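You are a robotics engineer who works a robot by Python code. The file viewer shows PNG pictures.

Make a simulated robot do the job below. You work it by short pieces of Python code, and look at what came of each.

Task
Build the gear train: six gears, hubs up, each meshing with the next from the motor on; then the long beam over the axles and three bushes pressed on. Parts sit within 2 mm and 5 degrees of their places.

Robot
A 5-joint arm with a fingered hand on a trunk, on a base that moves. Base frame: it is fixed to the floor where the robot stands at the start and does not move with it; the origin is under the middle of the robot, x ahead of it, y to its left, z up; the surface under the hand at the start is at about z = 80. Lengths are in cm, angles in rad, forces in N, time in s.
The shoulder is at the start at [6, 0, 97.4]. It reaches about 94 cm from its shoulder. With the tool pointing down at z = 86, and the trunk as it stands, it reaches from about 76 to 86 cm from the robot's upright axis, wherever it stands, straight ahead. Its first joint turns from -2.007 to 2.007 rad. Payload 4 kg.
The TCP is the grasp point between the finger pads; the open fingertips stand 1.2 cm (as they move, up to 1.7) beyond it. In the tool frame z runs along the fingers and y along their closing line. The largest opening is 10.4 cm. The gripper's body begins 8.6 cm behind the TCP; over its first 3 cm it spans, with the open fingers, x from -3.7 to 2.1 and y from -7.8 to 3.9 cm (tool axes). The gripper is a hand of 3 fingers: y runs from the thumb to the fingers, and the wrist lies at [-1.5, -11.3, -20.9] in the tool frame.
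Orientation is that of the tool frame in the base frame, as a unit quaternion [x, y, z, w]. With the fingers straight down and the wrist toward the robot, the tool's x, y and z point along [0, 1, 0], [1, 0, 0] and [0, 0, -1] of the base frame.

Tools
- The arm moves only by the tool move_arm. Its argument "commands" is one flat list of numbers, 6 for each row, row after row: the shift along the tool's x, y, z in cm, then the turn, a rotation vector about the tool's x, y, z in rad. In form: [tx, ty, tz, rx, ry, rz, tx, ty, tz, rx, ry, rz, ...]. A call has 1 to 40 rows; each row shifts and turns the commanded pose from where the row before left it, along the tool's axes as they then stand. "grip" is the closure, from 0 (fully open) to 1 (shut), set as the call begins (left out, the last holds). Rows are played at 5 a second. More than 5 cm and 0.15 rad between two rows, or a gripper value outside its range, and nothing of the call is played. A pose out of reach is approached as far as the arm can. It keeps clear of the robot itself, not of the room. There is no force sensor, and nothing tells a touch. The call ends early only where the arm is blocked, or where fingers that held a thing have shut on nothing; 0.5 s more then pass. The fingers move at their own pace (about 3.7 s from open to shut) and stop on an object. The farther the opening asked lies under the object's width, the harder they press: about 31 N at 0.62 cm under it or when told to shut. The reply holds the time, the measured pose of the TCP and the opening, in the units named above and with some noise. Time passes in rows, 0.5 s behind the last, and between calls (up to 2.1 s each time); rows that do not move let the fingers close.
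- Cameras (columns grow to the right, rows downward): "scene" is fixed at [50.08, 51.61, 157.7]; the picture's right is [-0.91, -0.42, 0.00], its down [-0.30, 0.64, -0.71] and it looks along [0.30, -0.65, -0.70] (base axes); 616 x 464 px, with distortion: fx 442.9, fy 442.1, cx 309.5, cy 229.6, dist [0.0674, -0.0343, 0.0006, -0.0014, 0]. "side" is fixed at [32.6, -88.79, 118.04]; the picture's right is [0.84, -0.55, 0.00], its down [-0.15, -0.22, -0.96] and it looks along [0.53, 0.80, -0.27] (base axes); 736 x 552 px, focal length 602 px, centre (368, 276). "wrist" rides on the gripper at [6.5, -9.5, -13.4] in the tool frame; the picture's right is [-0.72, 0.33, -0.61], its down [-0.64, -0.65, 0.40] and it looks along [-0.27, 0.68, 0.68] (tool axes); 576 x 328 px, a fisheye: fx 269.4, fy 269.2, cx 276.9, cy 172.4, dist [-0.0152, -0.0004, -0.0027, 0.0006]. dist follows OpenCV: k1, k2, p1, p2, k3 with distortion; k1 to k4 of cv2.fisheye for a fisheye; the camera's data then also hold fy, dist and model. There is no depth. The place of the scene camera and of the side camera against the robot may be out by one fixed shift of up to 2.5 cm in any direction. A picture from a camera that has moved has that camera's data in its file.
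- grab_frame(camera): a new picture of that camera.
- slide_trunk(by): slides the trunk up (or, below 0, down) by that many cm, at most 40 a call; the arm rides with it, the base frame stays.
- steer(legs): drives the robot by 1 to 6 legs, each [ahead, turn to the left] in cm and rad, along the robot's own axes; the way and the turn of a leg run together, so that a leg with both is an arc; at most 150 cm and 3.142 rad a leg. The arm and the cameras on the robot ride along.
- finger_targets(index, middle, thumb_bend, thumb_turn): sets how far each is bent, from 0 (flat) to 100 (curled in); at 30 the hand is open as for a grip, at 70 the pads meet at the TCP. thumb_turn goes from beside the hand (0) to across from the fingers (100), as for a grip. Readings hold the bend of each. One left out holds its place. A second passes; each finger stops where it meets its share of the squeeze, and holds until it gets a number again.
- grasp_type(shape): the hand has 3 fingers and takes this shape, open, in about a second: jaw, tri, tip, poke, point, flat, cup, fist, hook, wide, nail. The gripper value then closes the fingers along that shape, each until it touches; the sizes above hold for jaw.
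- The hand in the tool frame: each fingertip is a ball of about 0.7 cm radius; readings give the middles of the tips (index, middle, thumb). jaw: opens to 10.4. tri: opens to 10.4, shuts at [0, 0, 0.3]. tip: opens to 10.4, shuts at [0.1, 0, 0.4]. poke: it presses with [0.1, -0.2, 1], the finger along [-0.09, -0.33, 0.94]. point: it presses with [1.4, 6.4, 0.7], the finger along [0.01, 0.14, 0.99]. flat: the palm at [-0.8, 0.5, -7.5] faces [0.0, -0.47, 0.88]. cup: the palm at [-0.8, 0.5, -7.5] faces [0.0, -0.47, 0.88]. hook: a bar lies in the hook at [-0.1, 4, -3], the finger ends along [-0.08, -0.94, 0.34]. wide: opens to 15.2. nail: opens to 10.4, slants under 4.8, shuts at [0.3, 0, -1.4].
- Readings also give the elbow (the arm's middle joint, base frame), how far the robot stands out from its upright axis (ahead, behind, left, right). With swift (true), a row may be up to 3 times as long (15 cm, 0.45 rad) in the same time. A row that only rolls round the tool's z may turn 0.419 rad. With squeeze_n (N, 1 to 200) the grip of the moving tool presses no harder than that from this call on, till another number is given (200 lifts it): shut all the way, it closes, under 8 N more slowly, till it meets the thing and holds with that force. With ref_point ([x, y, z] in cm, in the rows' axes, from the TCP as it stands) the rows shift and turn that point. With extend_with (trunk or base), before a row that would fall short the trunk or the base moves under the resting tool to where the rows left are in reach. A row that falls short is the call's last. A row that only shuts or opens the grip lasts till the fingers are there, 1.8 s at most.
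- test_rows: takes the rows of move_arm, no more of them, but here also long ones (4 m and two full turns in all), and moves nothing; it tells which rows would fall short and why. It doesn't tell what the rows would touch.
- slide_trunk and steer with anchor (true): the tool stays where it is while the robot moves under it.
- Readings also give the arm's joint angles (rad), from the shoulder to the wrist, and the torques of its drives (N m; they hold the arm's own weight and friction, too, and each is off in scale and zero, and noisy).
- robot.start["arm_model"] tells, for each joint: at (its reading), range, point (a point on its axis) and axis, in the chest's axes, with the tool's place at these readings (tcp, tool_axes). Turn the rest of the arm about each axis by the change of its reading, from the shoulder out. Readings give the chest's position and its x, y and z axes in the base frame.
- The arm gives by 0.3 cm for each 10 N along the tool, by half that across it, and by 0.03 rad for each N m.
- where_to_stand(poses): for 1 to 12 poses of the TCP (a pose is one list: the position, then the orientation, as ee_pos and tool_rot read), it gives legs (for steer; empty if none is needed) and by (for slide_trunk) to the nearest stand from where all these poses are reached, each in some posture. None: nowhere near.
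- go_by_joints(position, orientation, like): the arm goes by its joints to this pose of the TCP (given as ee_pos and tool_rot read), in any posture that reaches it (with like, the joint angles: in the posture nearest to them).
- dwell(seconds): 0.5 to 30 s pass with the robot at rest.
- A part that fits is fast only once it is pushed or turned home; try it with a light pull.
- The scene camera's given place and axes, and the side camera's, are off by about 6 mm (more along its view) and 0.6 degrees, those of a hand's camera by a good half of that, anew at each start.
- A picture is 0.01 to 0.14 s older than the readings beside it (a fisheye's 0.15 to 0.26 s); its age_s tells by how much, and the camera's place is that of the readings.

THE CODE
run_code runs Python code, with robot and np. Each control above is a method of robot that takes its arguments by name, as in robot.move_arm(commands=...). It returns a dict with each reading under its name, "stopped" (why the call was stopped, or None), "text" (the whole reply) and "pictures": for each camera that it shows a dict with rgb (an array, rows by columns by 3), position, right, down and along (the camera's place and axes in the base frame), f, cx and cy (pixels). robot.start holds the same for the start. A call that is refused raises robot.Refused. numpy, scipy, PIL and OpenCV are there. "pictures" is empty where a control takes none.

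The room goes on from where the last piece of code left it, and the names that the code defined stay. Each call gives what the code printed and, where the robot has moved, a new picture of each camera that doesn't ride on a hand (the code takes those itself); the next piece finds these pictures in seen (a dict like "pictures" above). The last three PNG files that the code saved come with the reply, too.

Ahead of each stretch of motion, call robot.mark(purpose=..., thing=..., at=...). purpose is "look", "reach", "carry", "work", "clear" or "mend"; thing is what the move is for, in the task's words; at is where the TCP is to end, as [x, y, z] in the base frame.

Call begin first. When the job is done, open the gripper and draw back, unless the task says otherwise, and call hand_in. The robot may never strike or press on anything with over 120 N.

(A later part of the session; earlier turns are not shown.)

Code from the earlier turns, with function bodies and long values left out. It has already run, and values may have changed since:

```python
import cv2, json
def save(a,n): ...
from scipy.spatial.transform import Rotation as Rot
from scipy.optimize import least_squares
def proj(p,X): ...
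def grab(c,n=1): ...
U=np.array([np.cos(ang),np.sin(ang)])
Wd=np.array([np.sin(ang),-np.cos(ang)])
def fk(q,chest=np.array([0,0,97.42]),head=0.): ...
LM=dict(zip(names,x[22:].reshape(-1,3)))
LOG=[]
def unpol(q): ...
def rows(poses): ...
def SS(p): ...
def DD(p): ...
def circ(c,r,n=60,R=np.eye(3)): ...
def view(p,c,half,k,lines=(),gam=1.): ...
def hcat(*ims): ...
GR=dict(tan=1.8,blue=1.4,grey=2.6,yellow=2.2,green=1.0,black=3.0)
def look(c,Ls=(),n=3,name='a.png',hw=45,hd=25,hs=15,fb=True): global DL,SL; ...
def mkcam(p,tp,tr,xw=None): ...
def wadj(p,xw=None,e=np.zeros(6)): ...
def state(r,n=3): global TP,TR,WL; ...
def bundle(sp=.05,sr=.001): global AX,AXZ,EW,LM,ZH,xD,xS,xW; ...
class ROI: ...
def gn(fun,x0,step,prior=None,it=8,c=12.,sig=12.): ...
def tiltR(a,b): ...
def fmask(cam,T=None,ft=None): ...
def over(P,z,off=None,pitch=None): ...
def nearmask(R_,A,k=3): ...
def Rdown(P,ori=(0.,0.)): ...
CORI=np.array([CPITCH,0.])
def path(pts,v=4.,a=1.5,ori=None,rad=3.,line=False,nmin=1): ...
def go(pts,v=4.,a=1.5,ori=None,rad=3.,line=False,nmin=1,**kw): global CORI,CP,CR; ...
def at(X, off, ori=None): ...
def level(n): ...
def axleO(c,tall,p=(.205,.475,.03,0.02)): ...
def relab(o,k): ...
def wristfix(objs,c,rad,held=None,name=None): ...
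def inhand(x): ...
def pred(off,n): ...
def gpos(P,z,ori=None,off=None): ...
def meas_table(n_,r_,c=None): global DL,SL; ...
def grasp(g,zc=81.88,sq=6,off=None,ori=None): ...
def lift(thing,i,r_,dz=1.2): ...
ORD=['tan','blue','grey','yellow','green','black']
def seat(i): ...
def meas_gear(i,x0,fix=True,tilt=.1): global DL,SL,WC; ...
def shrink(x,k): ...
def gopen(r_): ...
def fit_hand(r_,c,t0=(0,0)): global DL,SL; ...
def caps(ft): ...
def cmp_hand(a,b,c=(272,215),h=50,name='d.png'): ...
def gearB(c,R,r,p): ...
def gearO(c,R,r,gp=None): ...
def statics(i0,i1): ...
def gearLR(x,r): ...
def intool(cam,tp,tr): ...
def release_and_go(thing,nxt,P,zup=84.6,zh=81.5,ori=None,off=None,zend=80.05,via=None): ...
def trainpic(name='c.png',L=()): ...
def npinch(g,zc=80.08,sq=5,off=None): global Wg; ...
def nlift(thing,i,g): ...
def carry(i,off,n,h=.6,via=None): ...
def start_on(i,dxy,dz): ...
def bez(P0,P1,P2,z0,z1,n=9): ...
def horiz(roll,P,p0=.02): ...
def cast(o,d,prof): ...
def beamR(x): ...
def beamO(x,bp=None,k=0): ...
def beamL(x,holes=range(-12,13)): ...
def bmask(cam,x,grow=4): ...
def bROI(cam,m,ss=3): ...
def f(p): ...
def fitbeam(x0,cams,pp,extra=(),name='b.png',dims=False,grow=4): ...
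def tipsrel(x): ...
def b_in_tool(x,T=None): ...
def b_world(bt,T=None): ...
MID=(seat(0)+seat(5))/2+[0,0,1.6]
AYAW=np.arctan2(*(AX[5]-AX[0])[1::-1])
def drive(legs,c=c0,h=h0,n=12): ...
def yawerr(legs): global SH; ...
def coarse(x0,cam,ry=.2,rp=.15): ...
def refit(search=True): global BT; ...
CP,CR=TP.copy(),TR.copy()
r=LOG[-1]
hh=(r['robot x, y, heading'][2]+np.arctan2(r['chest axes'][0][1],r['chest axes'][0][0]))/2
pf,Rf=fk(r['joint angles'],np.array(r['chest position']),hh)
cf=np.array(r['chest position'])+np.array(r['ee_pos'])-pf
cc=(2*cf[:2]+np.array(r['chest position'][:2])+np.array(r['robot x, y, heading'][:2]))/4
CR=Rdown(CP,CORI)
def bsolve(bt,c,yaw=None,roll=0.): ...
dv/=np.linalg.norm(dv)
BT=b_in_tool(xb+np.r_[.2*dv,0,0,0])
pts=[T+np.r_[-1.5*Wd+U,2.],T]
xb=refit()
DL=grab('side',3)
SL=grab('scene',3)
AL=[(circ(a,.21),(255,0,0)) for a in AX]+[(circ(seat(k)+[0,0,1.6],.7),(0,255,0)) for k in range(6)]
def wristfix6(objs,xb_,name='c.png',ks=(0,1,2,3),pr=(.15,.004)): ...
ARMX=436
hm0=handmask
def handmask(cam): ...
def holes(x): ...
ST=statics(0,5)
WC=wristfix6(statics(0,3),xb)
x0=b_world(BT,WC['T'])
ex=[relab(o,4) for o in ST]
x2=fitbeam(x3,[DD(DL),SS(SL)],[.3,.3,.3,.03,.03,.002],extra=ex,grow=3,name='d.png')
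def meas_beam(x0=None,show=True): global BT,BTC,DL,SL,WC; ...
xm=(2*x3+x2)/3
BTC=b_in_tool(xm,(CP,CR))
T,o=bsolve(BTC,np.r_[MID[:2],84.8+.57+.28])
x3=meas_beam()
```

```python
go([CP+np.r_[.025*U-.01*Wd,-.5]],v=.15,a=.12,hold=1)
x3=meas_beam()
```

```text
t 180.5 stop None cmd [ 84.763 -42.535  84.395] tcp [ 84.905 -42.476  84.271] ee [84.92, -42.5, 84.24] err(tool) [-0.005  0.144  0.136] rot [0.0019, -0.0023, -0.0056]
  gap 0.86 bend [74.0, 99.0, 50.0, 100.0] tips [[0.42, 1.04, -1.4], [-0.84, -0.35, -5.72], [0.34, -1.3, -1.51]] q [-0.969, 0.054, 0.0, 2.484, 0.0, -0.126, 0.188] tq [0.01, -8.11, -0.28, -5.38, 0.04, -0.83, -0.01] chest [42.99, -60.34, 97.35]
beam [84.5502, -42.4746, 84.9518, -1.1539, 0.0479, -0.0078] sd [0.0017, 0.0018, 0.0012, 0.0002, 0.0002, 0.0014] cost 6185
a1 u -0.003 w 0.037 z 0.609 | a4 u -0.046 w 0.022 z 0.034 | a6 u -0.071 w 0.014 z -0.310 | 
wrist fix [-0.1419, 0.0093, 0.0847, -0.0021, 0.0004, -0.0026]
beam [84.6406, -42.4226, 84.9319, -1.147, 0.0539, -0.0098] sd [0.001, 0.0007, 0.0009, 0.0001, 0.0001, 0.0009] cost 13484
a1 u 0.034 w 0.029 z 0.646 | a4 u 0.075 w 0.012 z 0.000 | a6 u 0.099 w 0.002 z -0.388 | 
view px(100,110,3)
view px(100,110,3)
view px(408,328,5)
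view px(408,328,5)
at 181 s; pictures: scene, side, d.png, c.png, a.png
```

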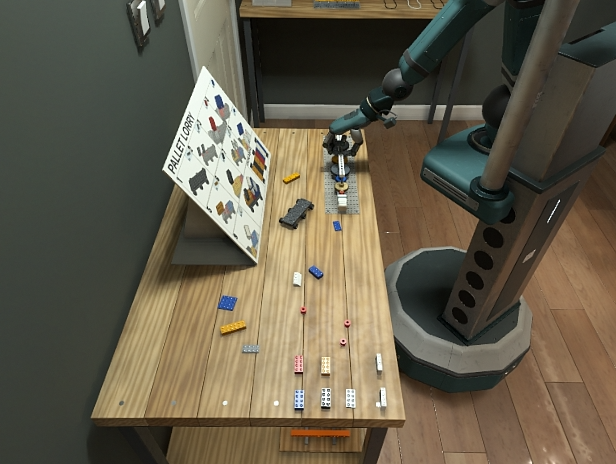

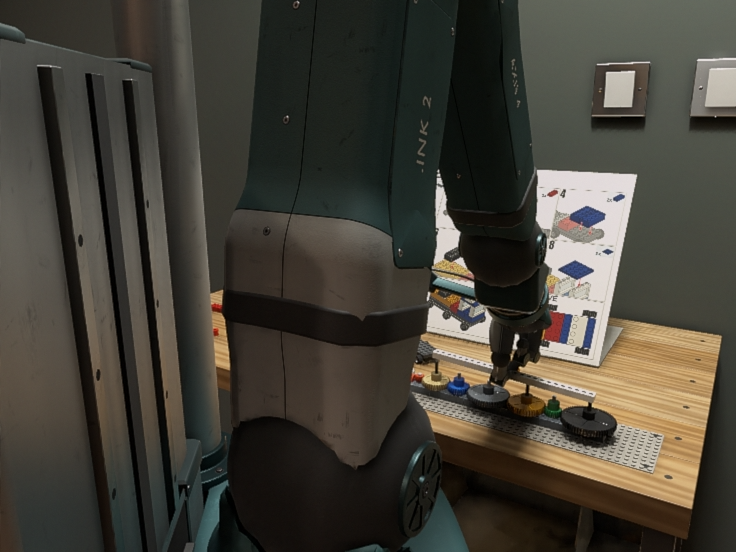

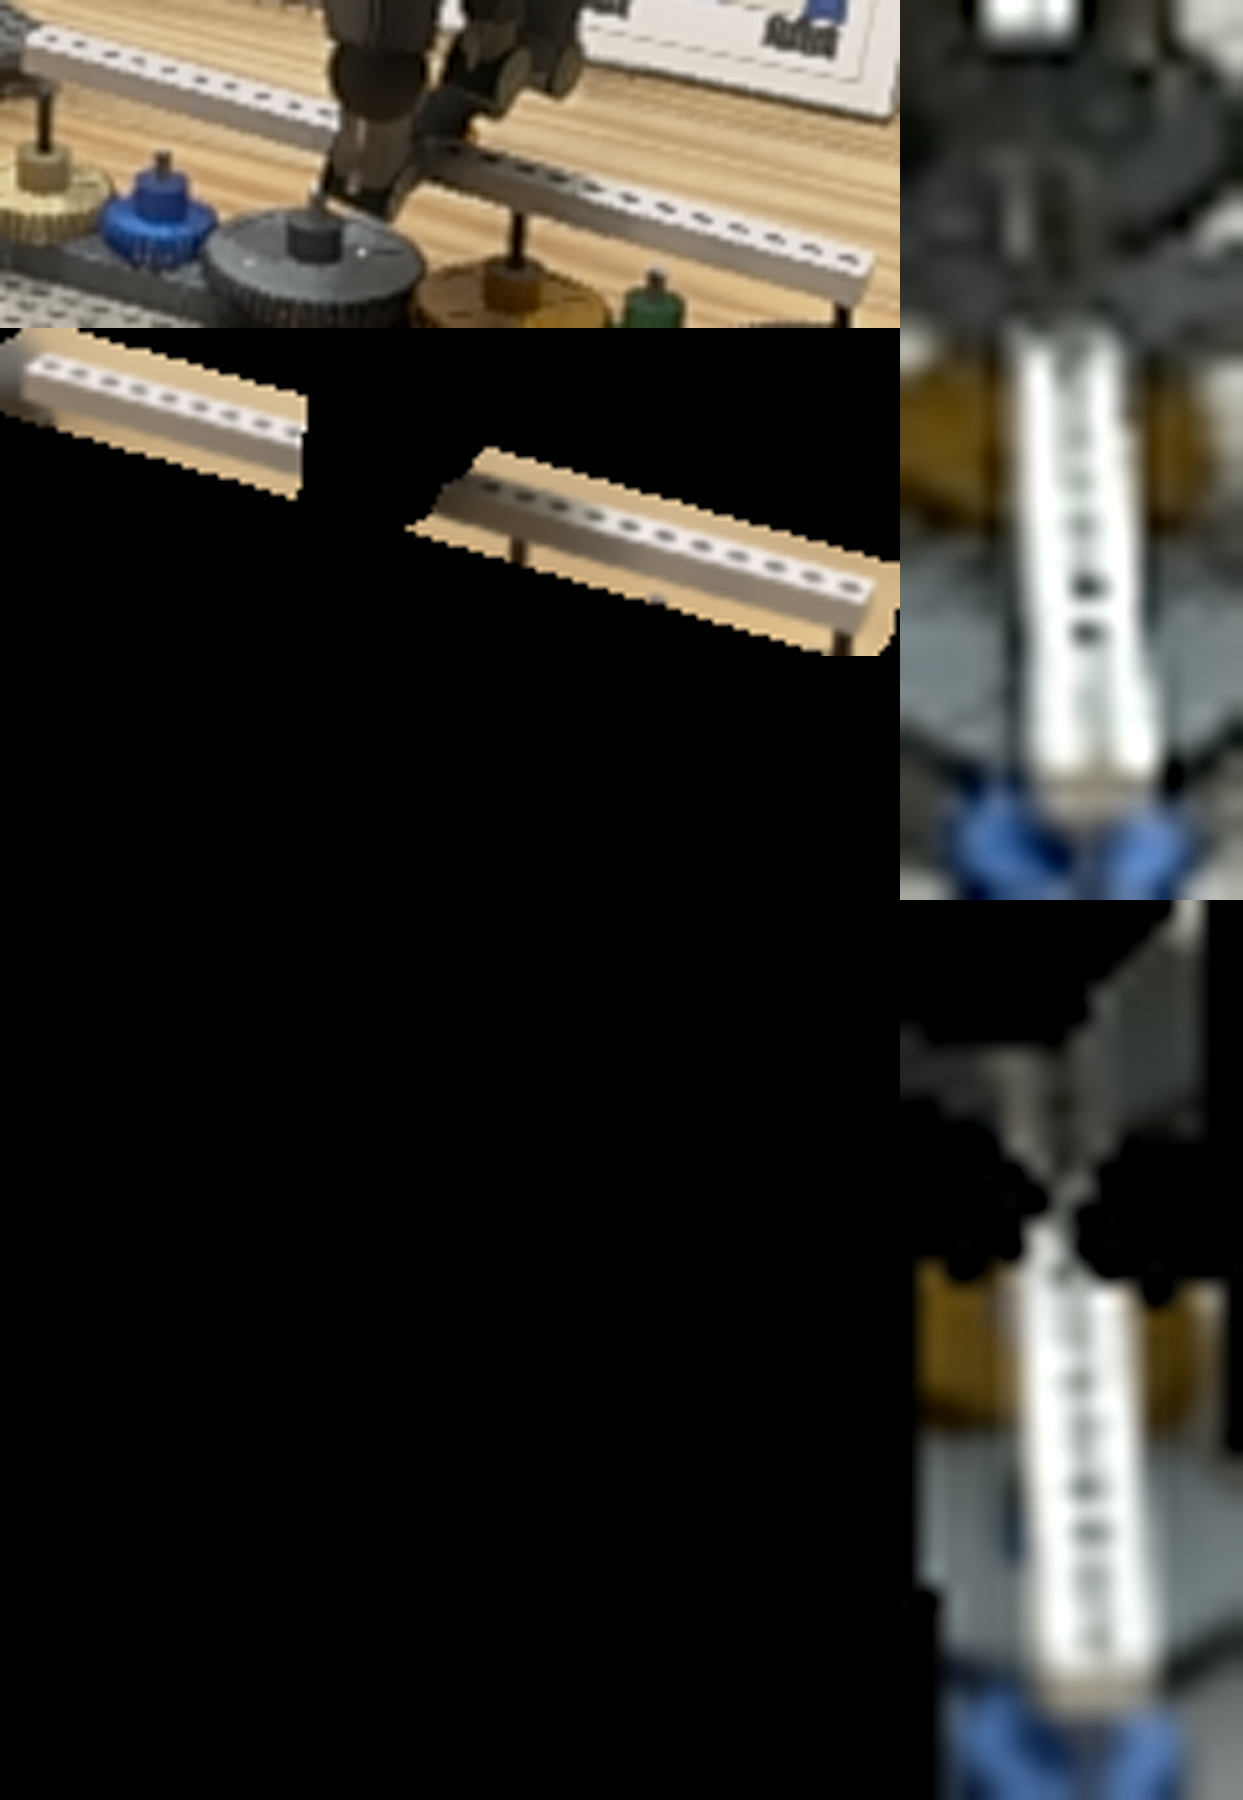

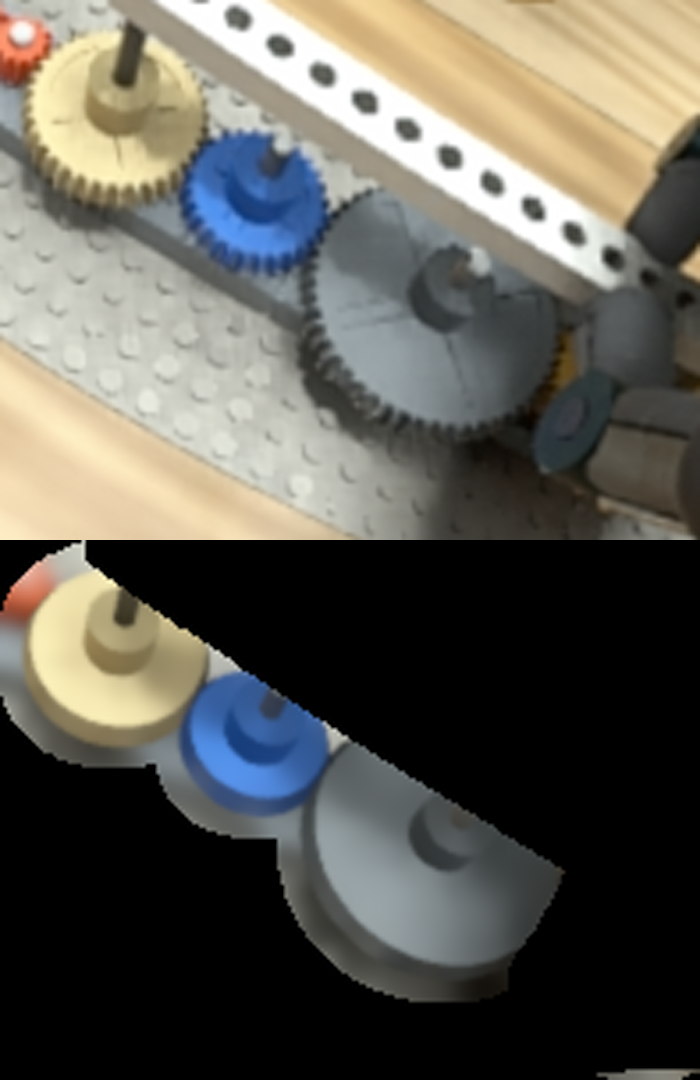

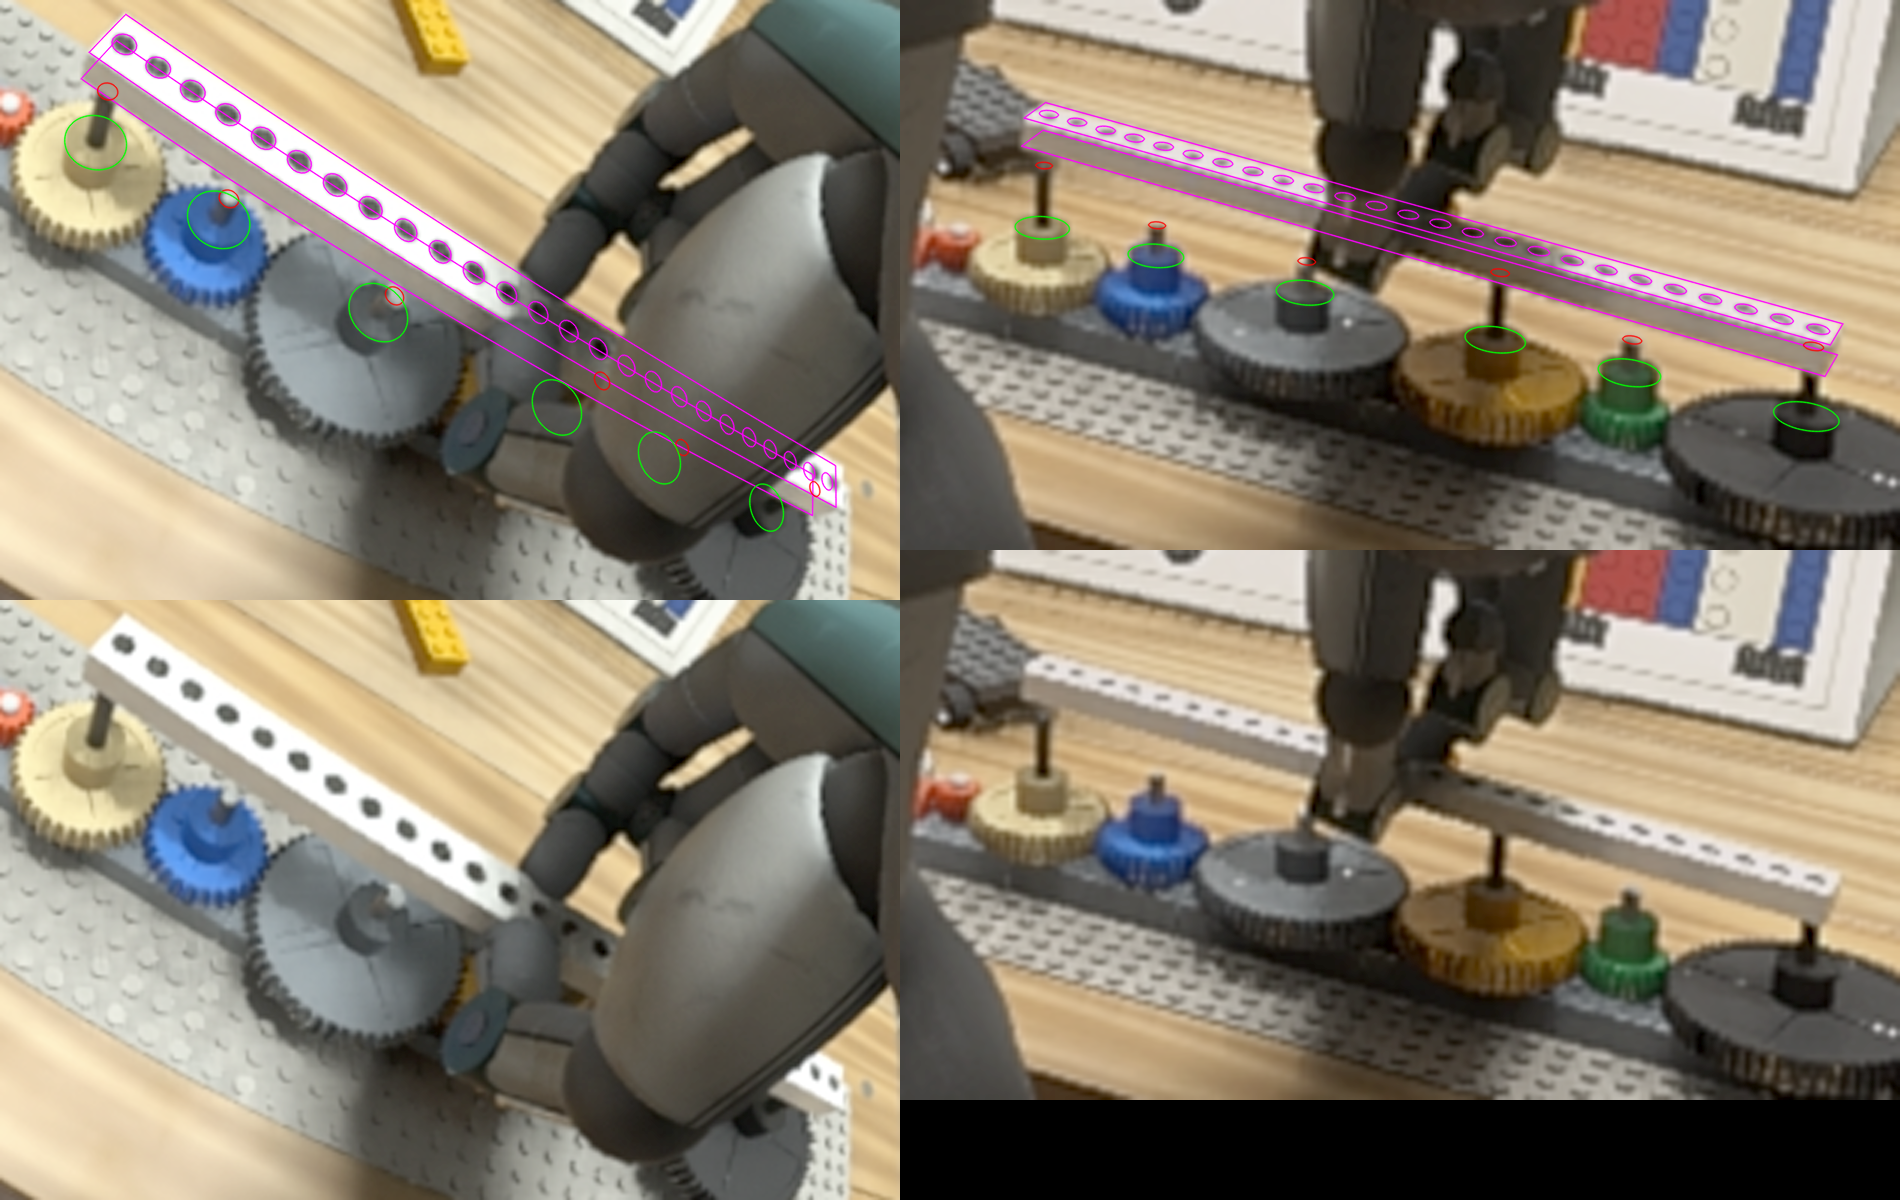

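```python
go([CP+np.r_[-.01*U-.02*Wd,-.48]],v=.15,a=.12,hold=1)
x3=meas_beam()
```

```text
t 181.8 stop None cmd [ 84.745 -42.521  83.915] tcp [ 84.837 -42.401  83.926] ee [84.85, -42.42, 83.9] err(tool) [0.085 0.124 0.009] rot [0.0024, -0.0018, -0.005]
  gap 0.9 bend [74.0, 99.0, 50.0, 100.0] tips [[0.3, 1.13, -1.4], [-0.84, -0.35, -5.72], [0.3, -1.27, -1.49]] q [-0.969, 0.063, 0.0, 2.487, 0.0, -0.138, 0.19] tq [0.5, -8.41, 0.0, -5.03, 0.07, -0.78, -0.03] chest [42.99, -60.33, 97.35]
beam [84.6133, -42.4024, 84.5759, -1.1347, 0.0366, -0.0072] sd [0.0018, 0.0019, 0.0013, 0.0003, 0.0002, 0.0014] cost 7305
a1 u -0.101 w -0.008 z 0.124 | a4 u 0.088 w -0.015 z -0.314 | a6 u 0.201 w -0.020 z -0.578 | 
wrist fix [-0.1076, -0.0299, 0.0631, -0.0002, -0.0007, -0.0008]
beam [84.5949, -42.4526, 84.646, -1.1492, 0.0378, -0.0186] sd [0.001, 0.0007, 0.001, 0.0002, 0.0001, 0.001] cost 13692
a1 u 0.001 w 0.031 z 0.206 | a4 u 0.015 w 0.022 z -0.247 | a6 u 0.024 w 0.017 z -0.520 | 
view px(100,110,3)
view px(100,110,3)
view px(408,328,5)
view px(408,328,5)
at 182 s; pictures: scene, side, d.png, c.png, a.png
```

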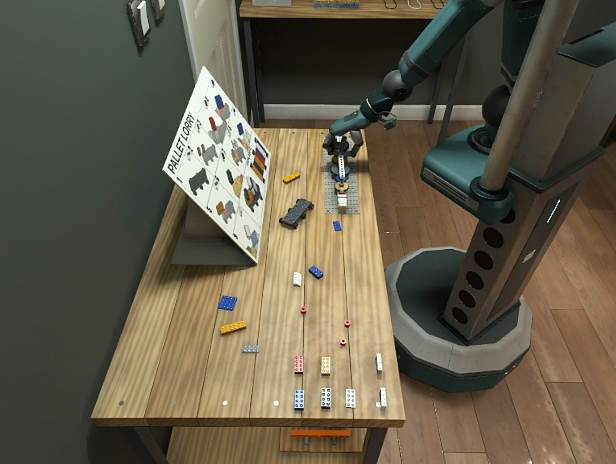

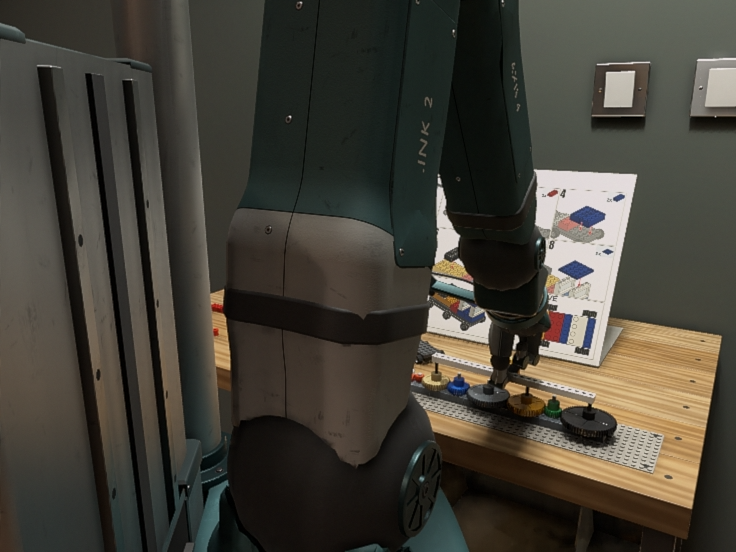

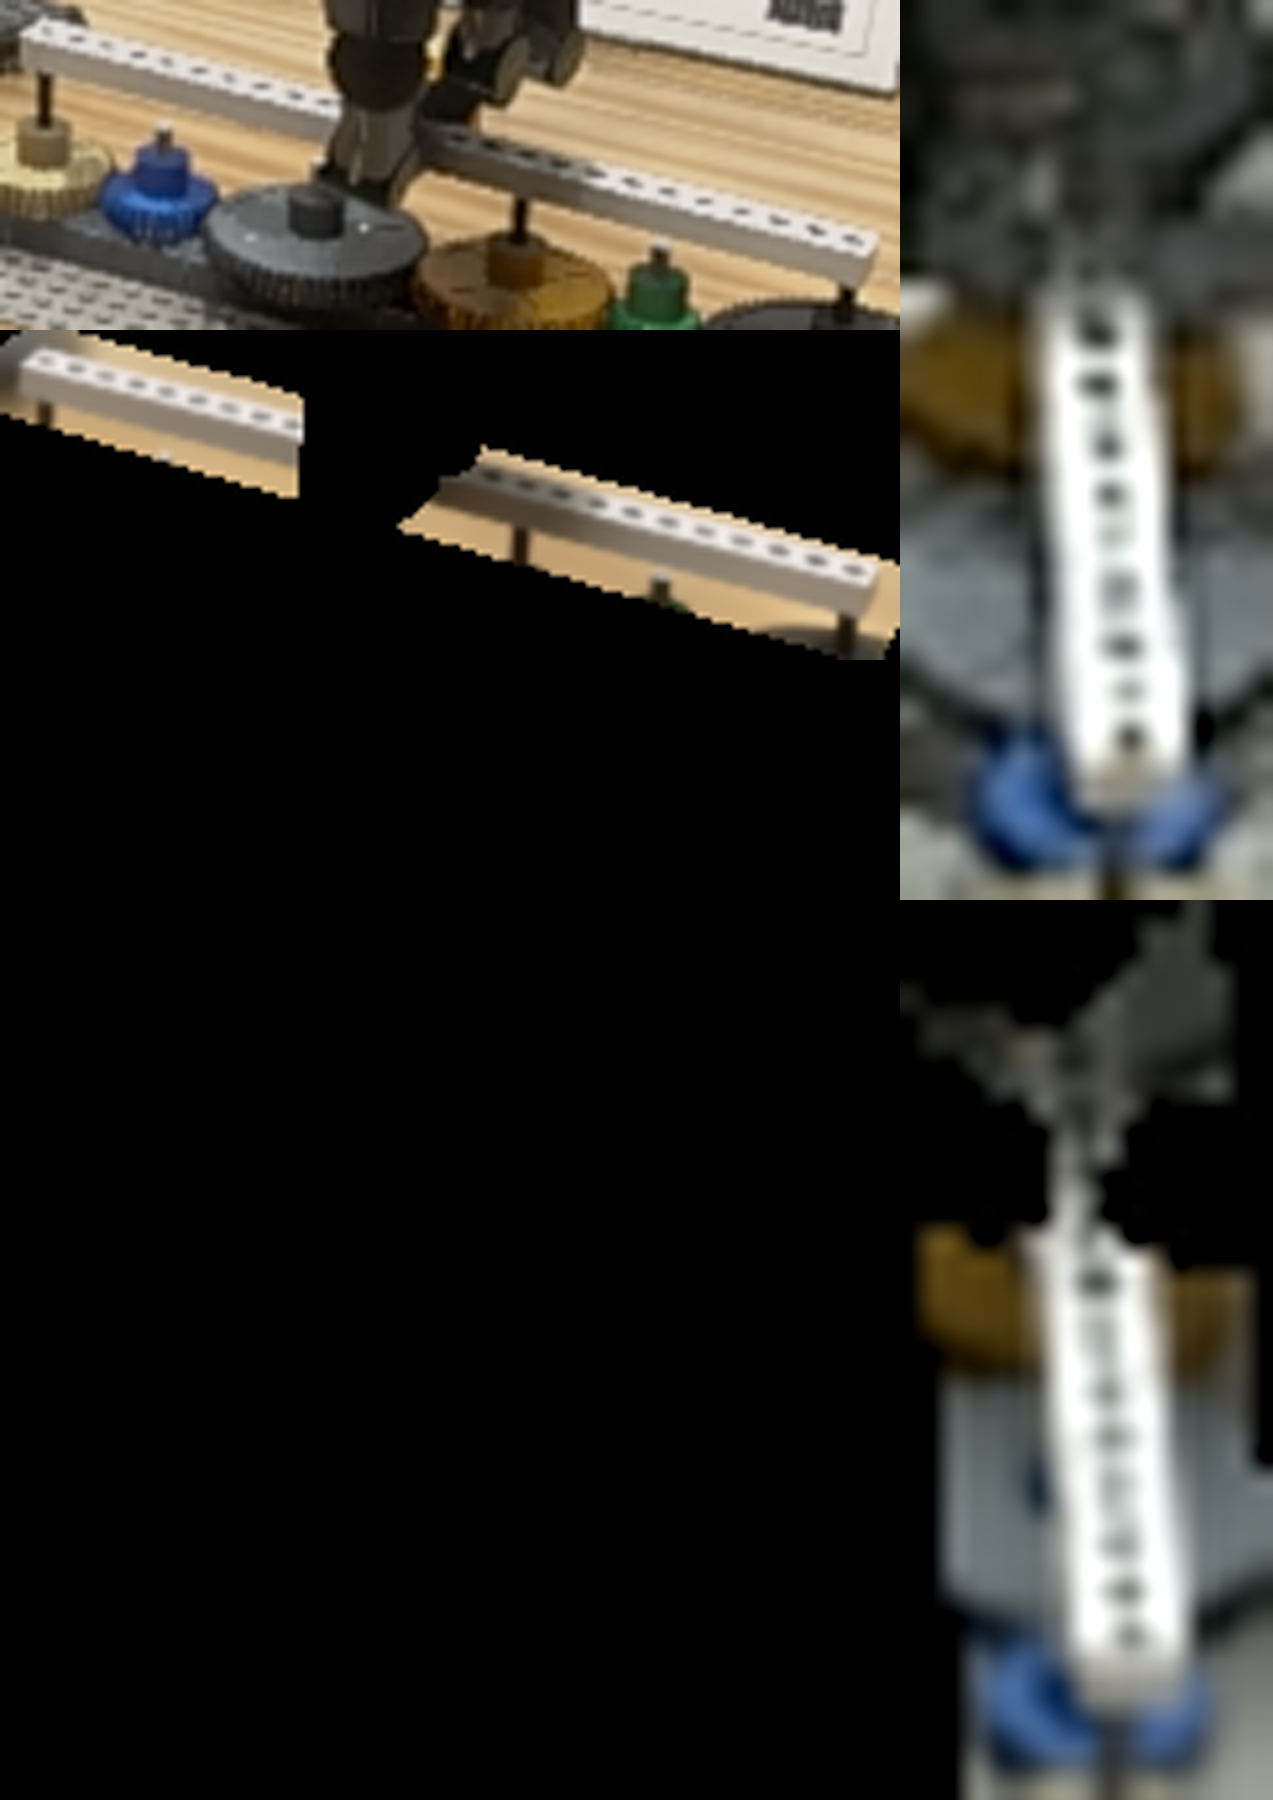

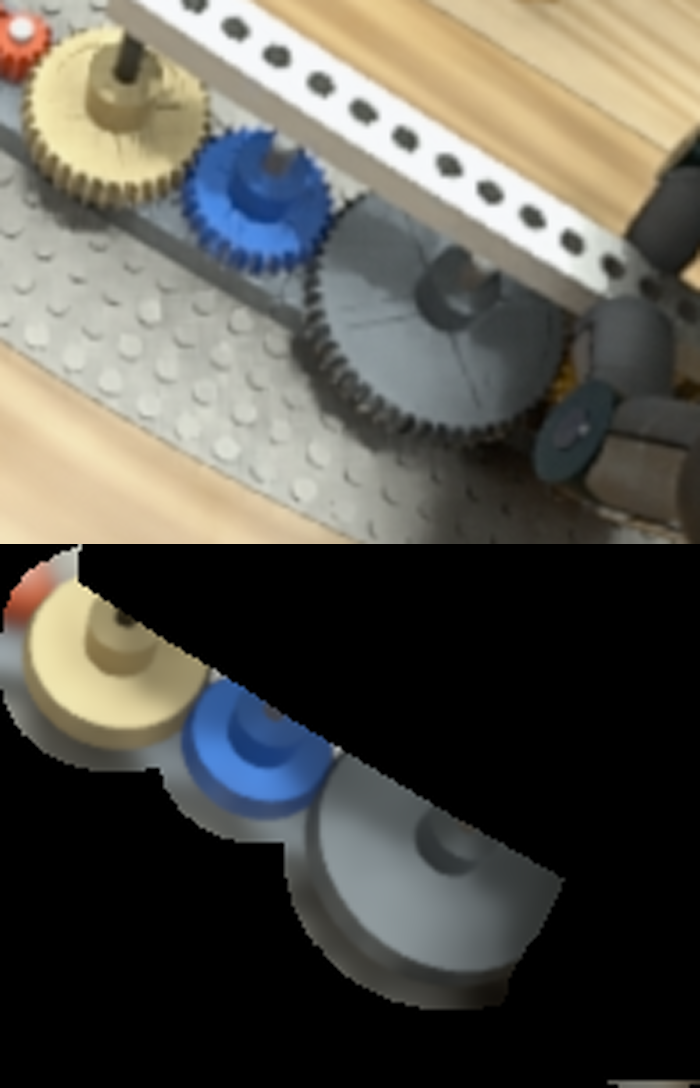

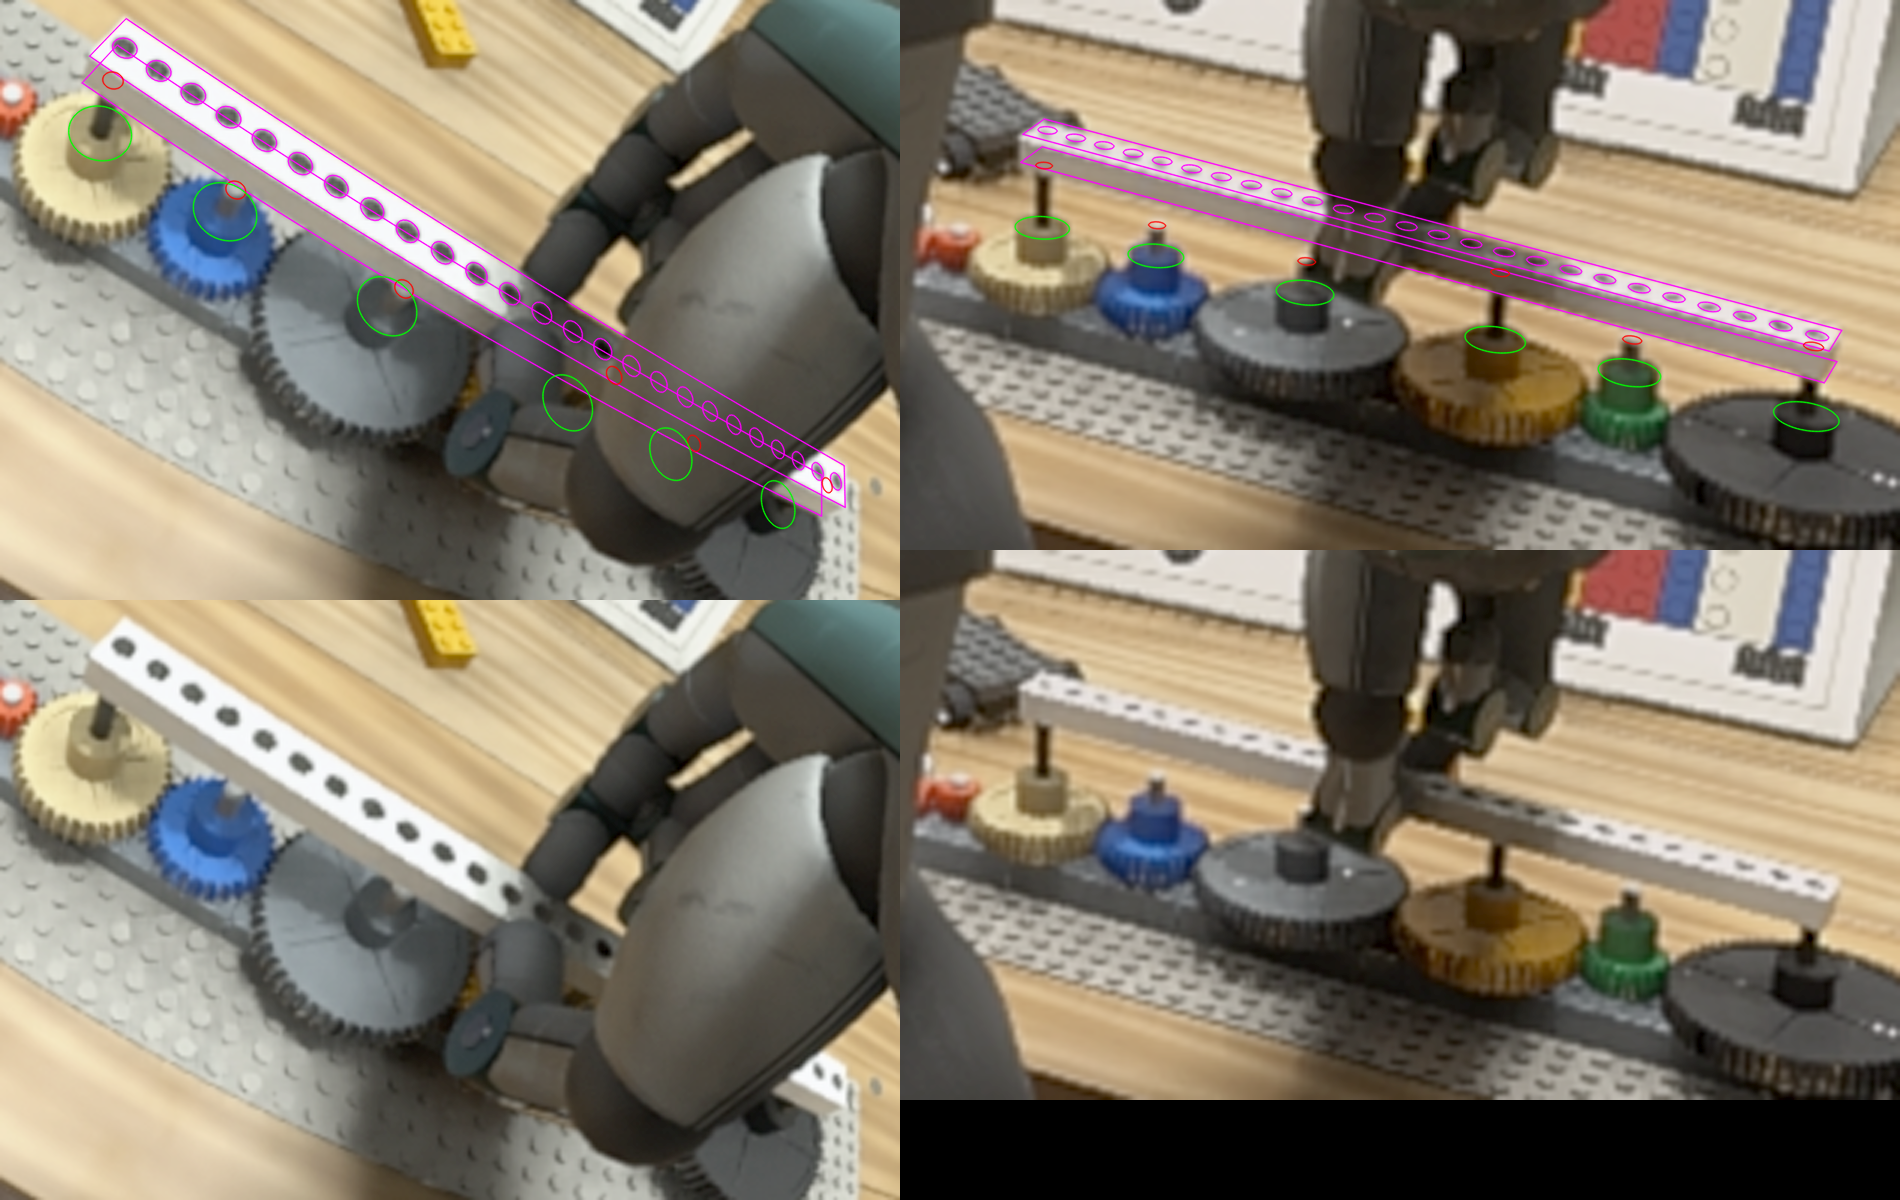

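```python
def meas_beam2():
    global DL,SL,BTC
    DL=grab('side',3);SL=grab('scene',2); x0=b_world(BTC,(CP,CR)); x0[:2]=MID[:2]; x0[3]=AYAW
    x=fitbeam(x0,[DD(DL)],[.003,.003,.3,.0003,.03,.002],extra=ex,grow=6,name='d.png'); holes(x); BTC=b_in_tool(x,(CP,CR))
    w=wadj(WL); im=[np.vstack([view(w,(250,210),(150,100),3,L,.7) for L in ((),)]),np.vstack([view(DD(DL),MID+[0,0,1],(100,55),5,L,.7) for L in (beamL(x)+AL,())])]
    save(hcat(*im),'a.png'); return x
go([CP+np.r_[-.01*Wd,-.62]],v=.18,a=.14)
x3=meas_beam2()
if x3[2]+9.6*x3[4]-84.8<-.2:
    tq0=np.array(LOG[-1]['joint torques'])
    r=go([CP+[0,0,MID[2]-x3[2]-.03]],v=.25,a=.15,hold=1); print(np.array(r['joint torques'])-tq0); x3=meas_beam2()
```

```text
t 182.9 stop None cmd [ 84.741 -42.511  83.295] tcp [ 84.903 -42.493  83.36 ] ee [84.92, -42.5, 83.34] err(tool) [-0.025  0.165 -0.056] rot [0.0003, -0.0023, -0.0055]
  gap 0.94 bend [74.0, 99.0, 50.0, 100.0] tips [[0.3, 1.13, -1.4], [-0.84, -0.35, -5.72], [0.3, -1.27, -1.49]] q [-0.969, 0.079, 0.0, 2.494, 0.0, -0.161, 0.188] tq [0.58, -7.76, -0.21, -3.81, 0.03, -0.39, -0.03] chest [43.0, -60.31, 97.35]
beam [84.5735, -42.4319, 84.0557, -1.15, 0.0053, -0.0104] sd [0.0018, 0.0018, 0.0014, 0.0002, 0.0002, 0.0014] cost 6598
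a1 u -0.002 w -0.004 z -0.696 | a4 u 0.003 w -0.004 z -0.760 | a6 u 0.006 w -0.004 z -0.798 | 
view px(100,110,3)
view px(408,328,5)
view px(408,328,5)
t 184.4 stop None cmd [ 84.741 -42.511  82.268] tcp [ 84.802 -42.495  82.331] ee [84.79, -42.51, 82.29] err(tool) [ 0.005  0.067 -0.058] rot [0.0009, -0.0026, -0.0046]
  gap 0.95 bend [74.0, 99.0, 50.0, 100.0] tips [[0.3, 1.13, -1.4], [-0.84, -0.35, -5.72], [0.29, -1.29, -1.65]] q [-0.969, 0.11, 0.0, 2.498, 0.0, -0.195, 0.188] tq [0.28, -8.01, -0.23, -3.96, 0.07, -0.48, -0.02] chest [42.98, -60.33, 97.35]
[-0.3  -0.25 -0.02 -0.15  0.04 -0.09  0.01]
beam [84.5832, -42.4349, 83.1315, -1.1505, -0.0015, -0.0006] sd [0.0018, 0.0018, 0.0015, 0.0002, 0.0002, 0.0014] cost 4843
a1 u 0.010 w 0.003 z -1.686 | a4 u 0.009 w 0.003 z -1.667 | a6 u 0.008 w 0.003 z -1.656 | 
view px(100,110,3)
view px(408,328,5)
view px(408,328,5)
at 184 s; pictures: scene, side, d.png, a.png
```

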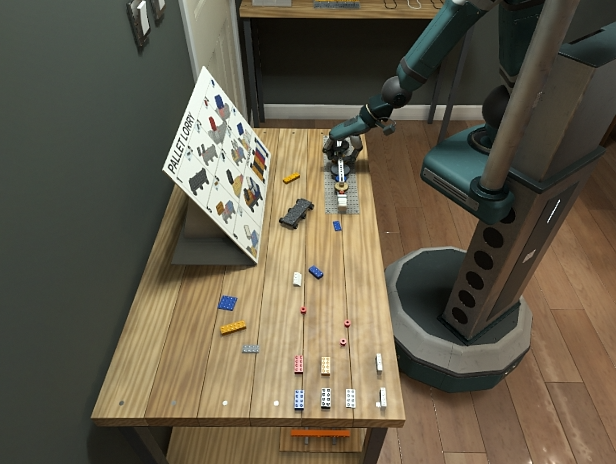

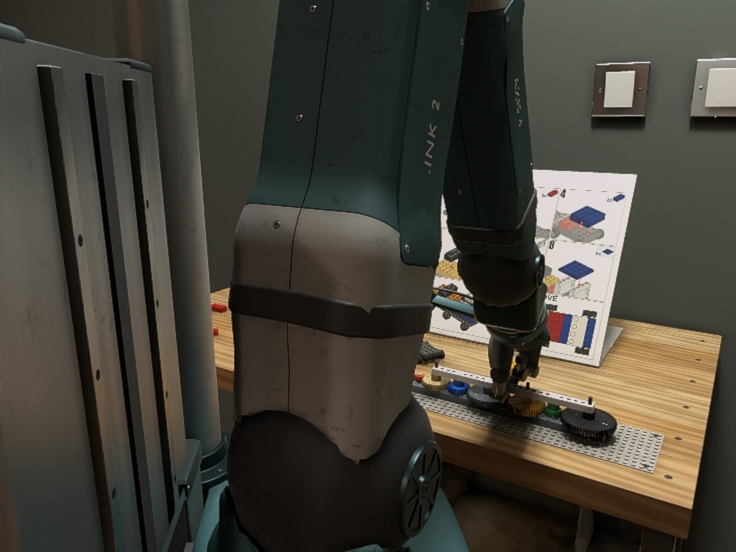

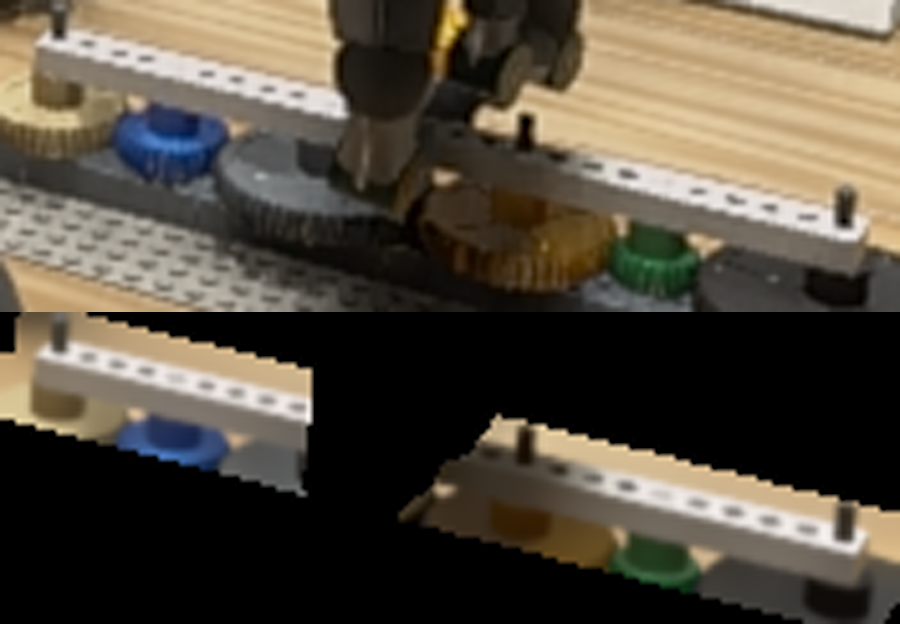

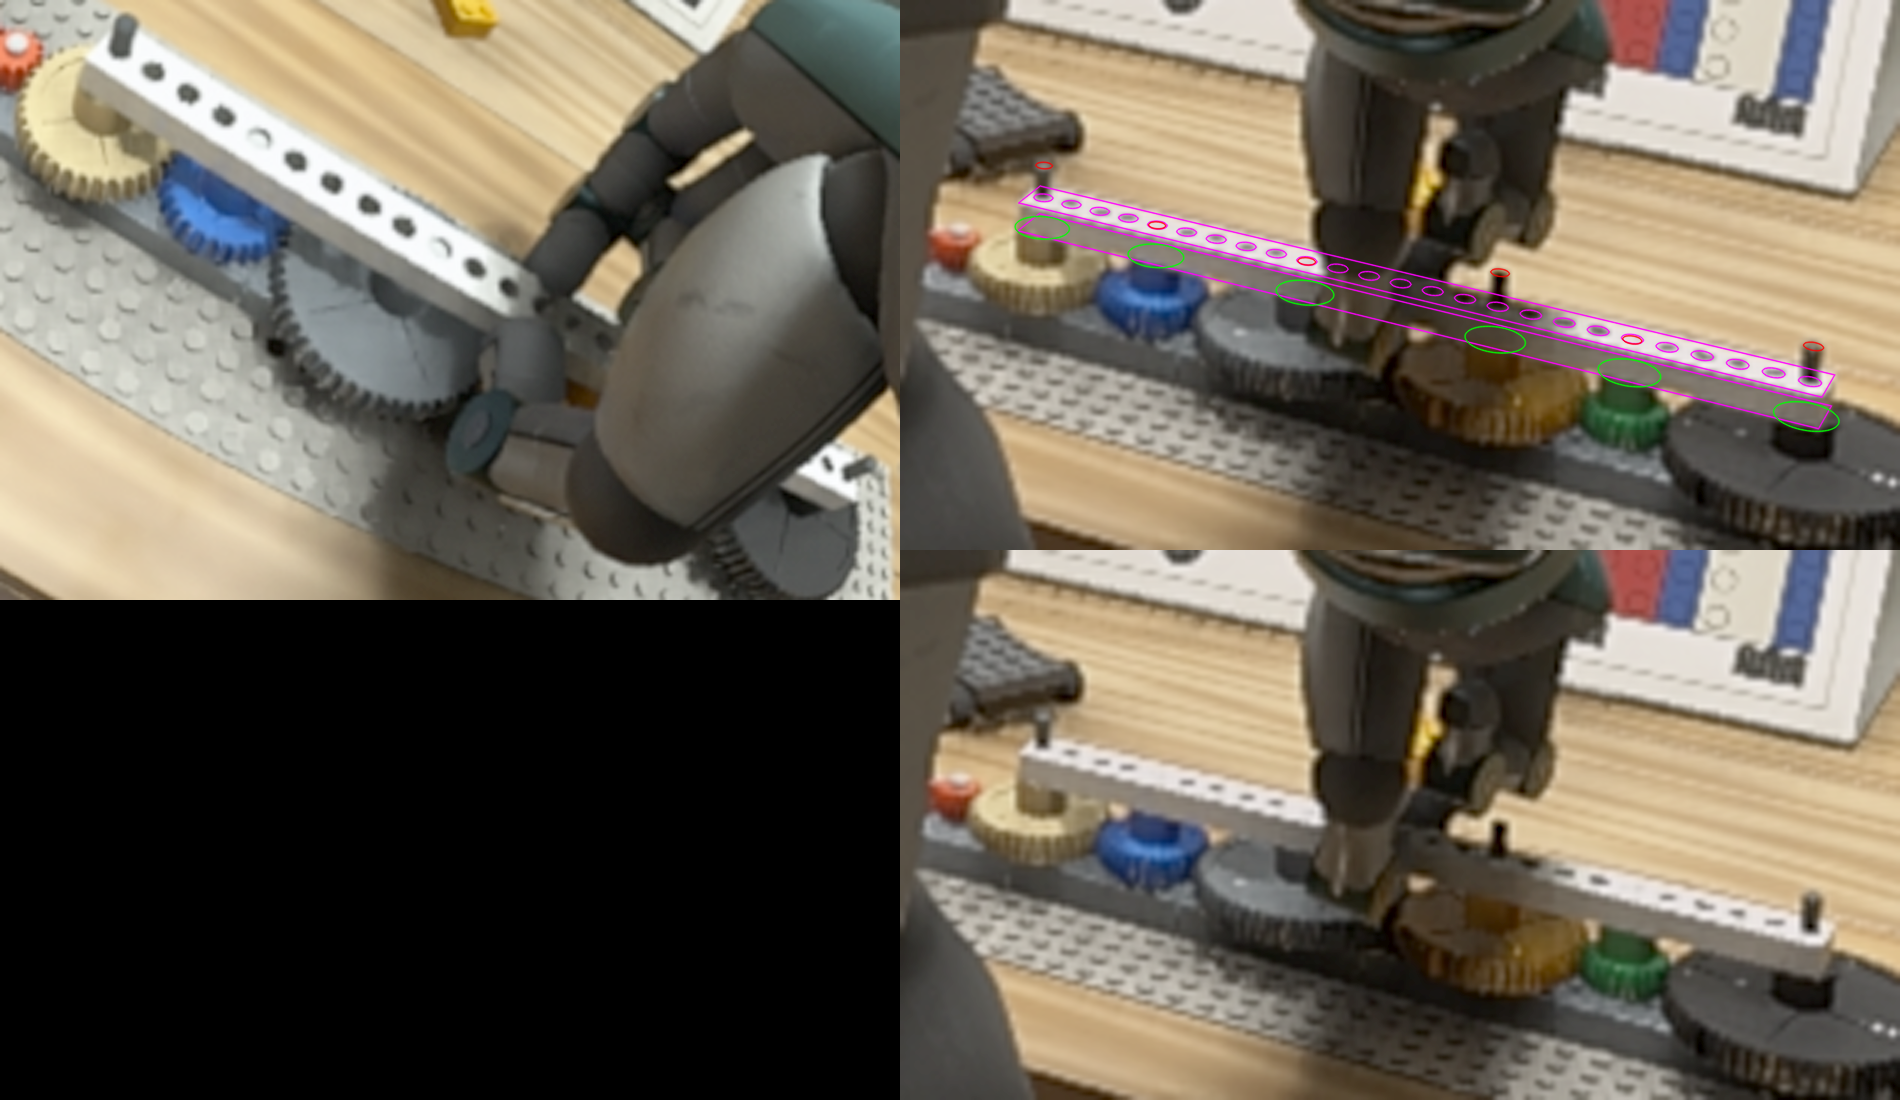

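```python
XBEAM=np.r_[MID[:2],83.1,AYAW,0,0]
release_and_go('long beam','first bush',LM['b1'],zup=85.0,zh=81.0,zend=79.7)
look(LM['b1']-[0,0,.4],(),hw=30,hd=25,hs=15); trainpic(L=beamL(XBEAM))
```

```text
t 186.6 stop None cmd [ 84.741 -42.511  85.   ] tcp [ 84.758 -42.519  85.02 ] ee [84.75, -42.54, 85.01] err(tool) [-0.01   0.015 -0.02 ] rot [0.0024, -0.0022, -0.0048]
  gap 2.12 bend [72.0, 93.0, 50.0, 100.0] tips [[0.23, 1.69, -1.41], [-0.85, -0.41, -4.8], [0.22, -1.97, -1.45]] q [-0.969, 0.03, 0.0, 2.484, 0.0, -0.099, 0.188] tq [-0.47, -8.17, -0.18, -5.73, 0.05, -0.7, 0.05] chest [42.98, -60.34, 97.35]
t 190.7 stop None cmd [73.846  4.719 81.   ] tcp [73.952  4.864 80.911] ee [73.98, 4.89, 80.92] err(tool) [-0.044  0.172  0.092] rot [0.0043, 0.001, -0.0006]
  gap 2.12 bend [72.0, 93.0, 50.0, 100.0] tips [[0.23, 1.69, -1.41], [-0.85, -0.41, -4.8], [0.22, -1.97, -1.45]] q [-1.693, 0.876, 0.0, 1.222, 0.0, 0.382, 0.002] tq [-0.45, -21.59, -0.19, -6.91, 0.06, -0.74, 0.01] chest [42.99, -60.33, 97.35]
view px(230,194,10)
view px(239,294,12)
view px(288,295,20)
view px(392,352,8)
view px(392,352,8)
at 191 s; pictures: scene, side, a.png, c.png
```

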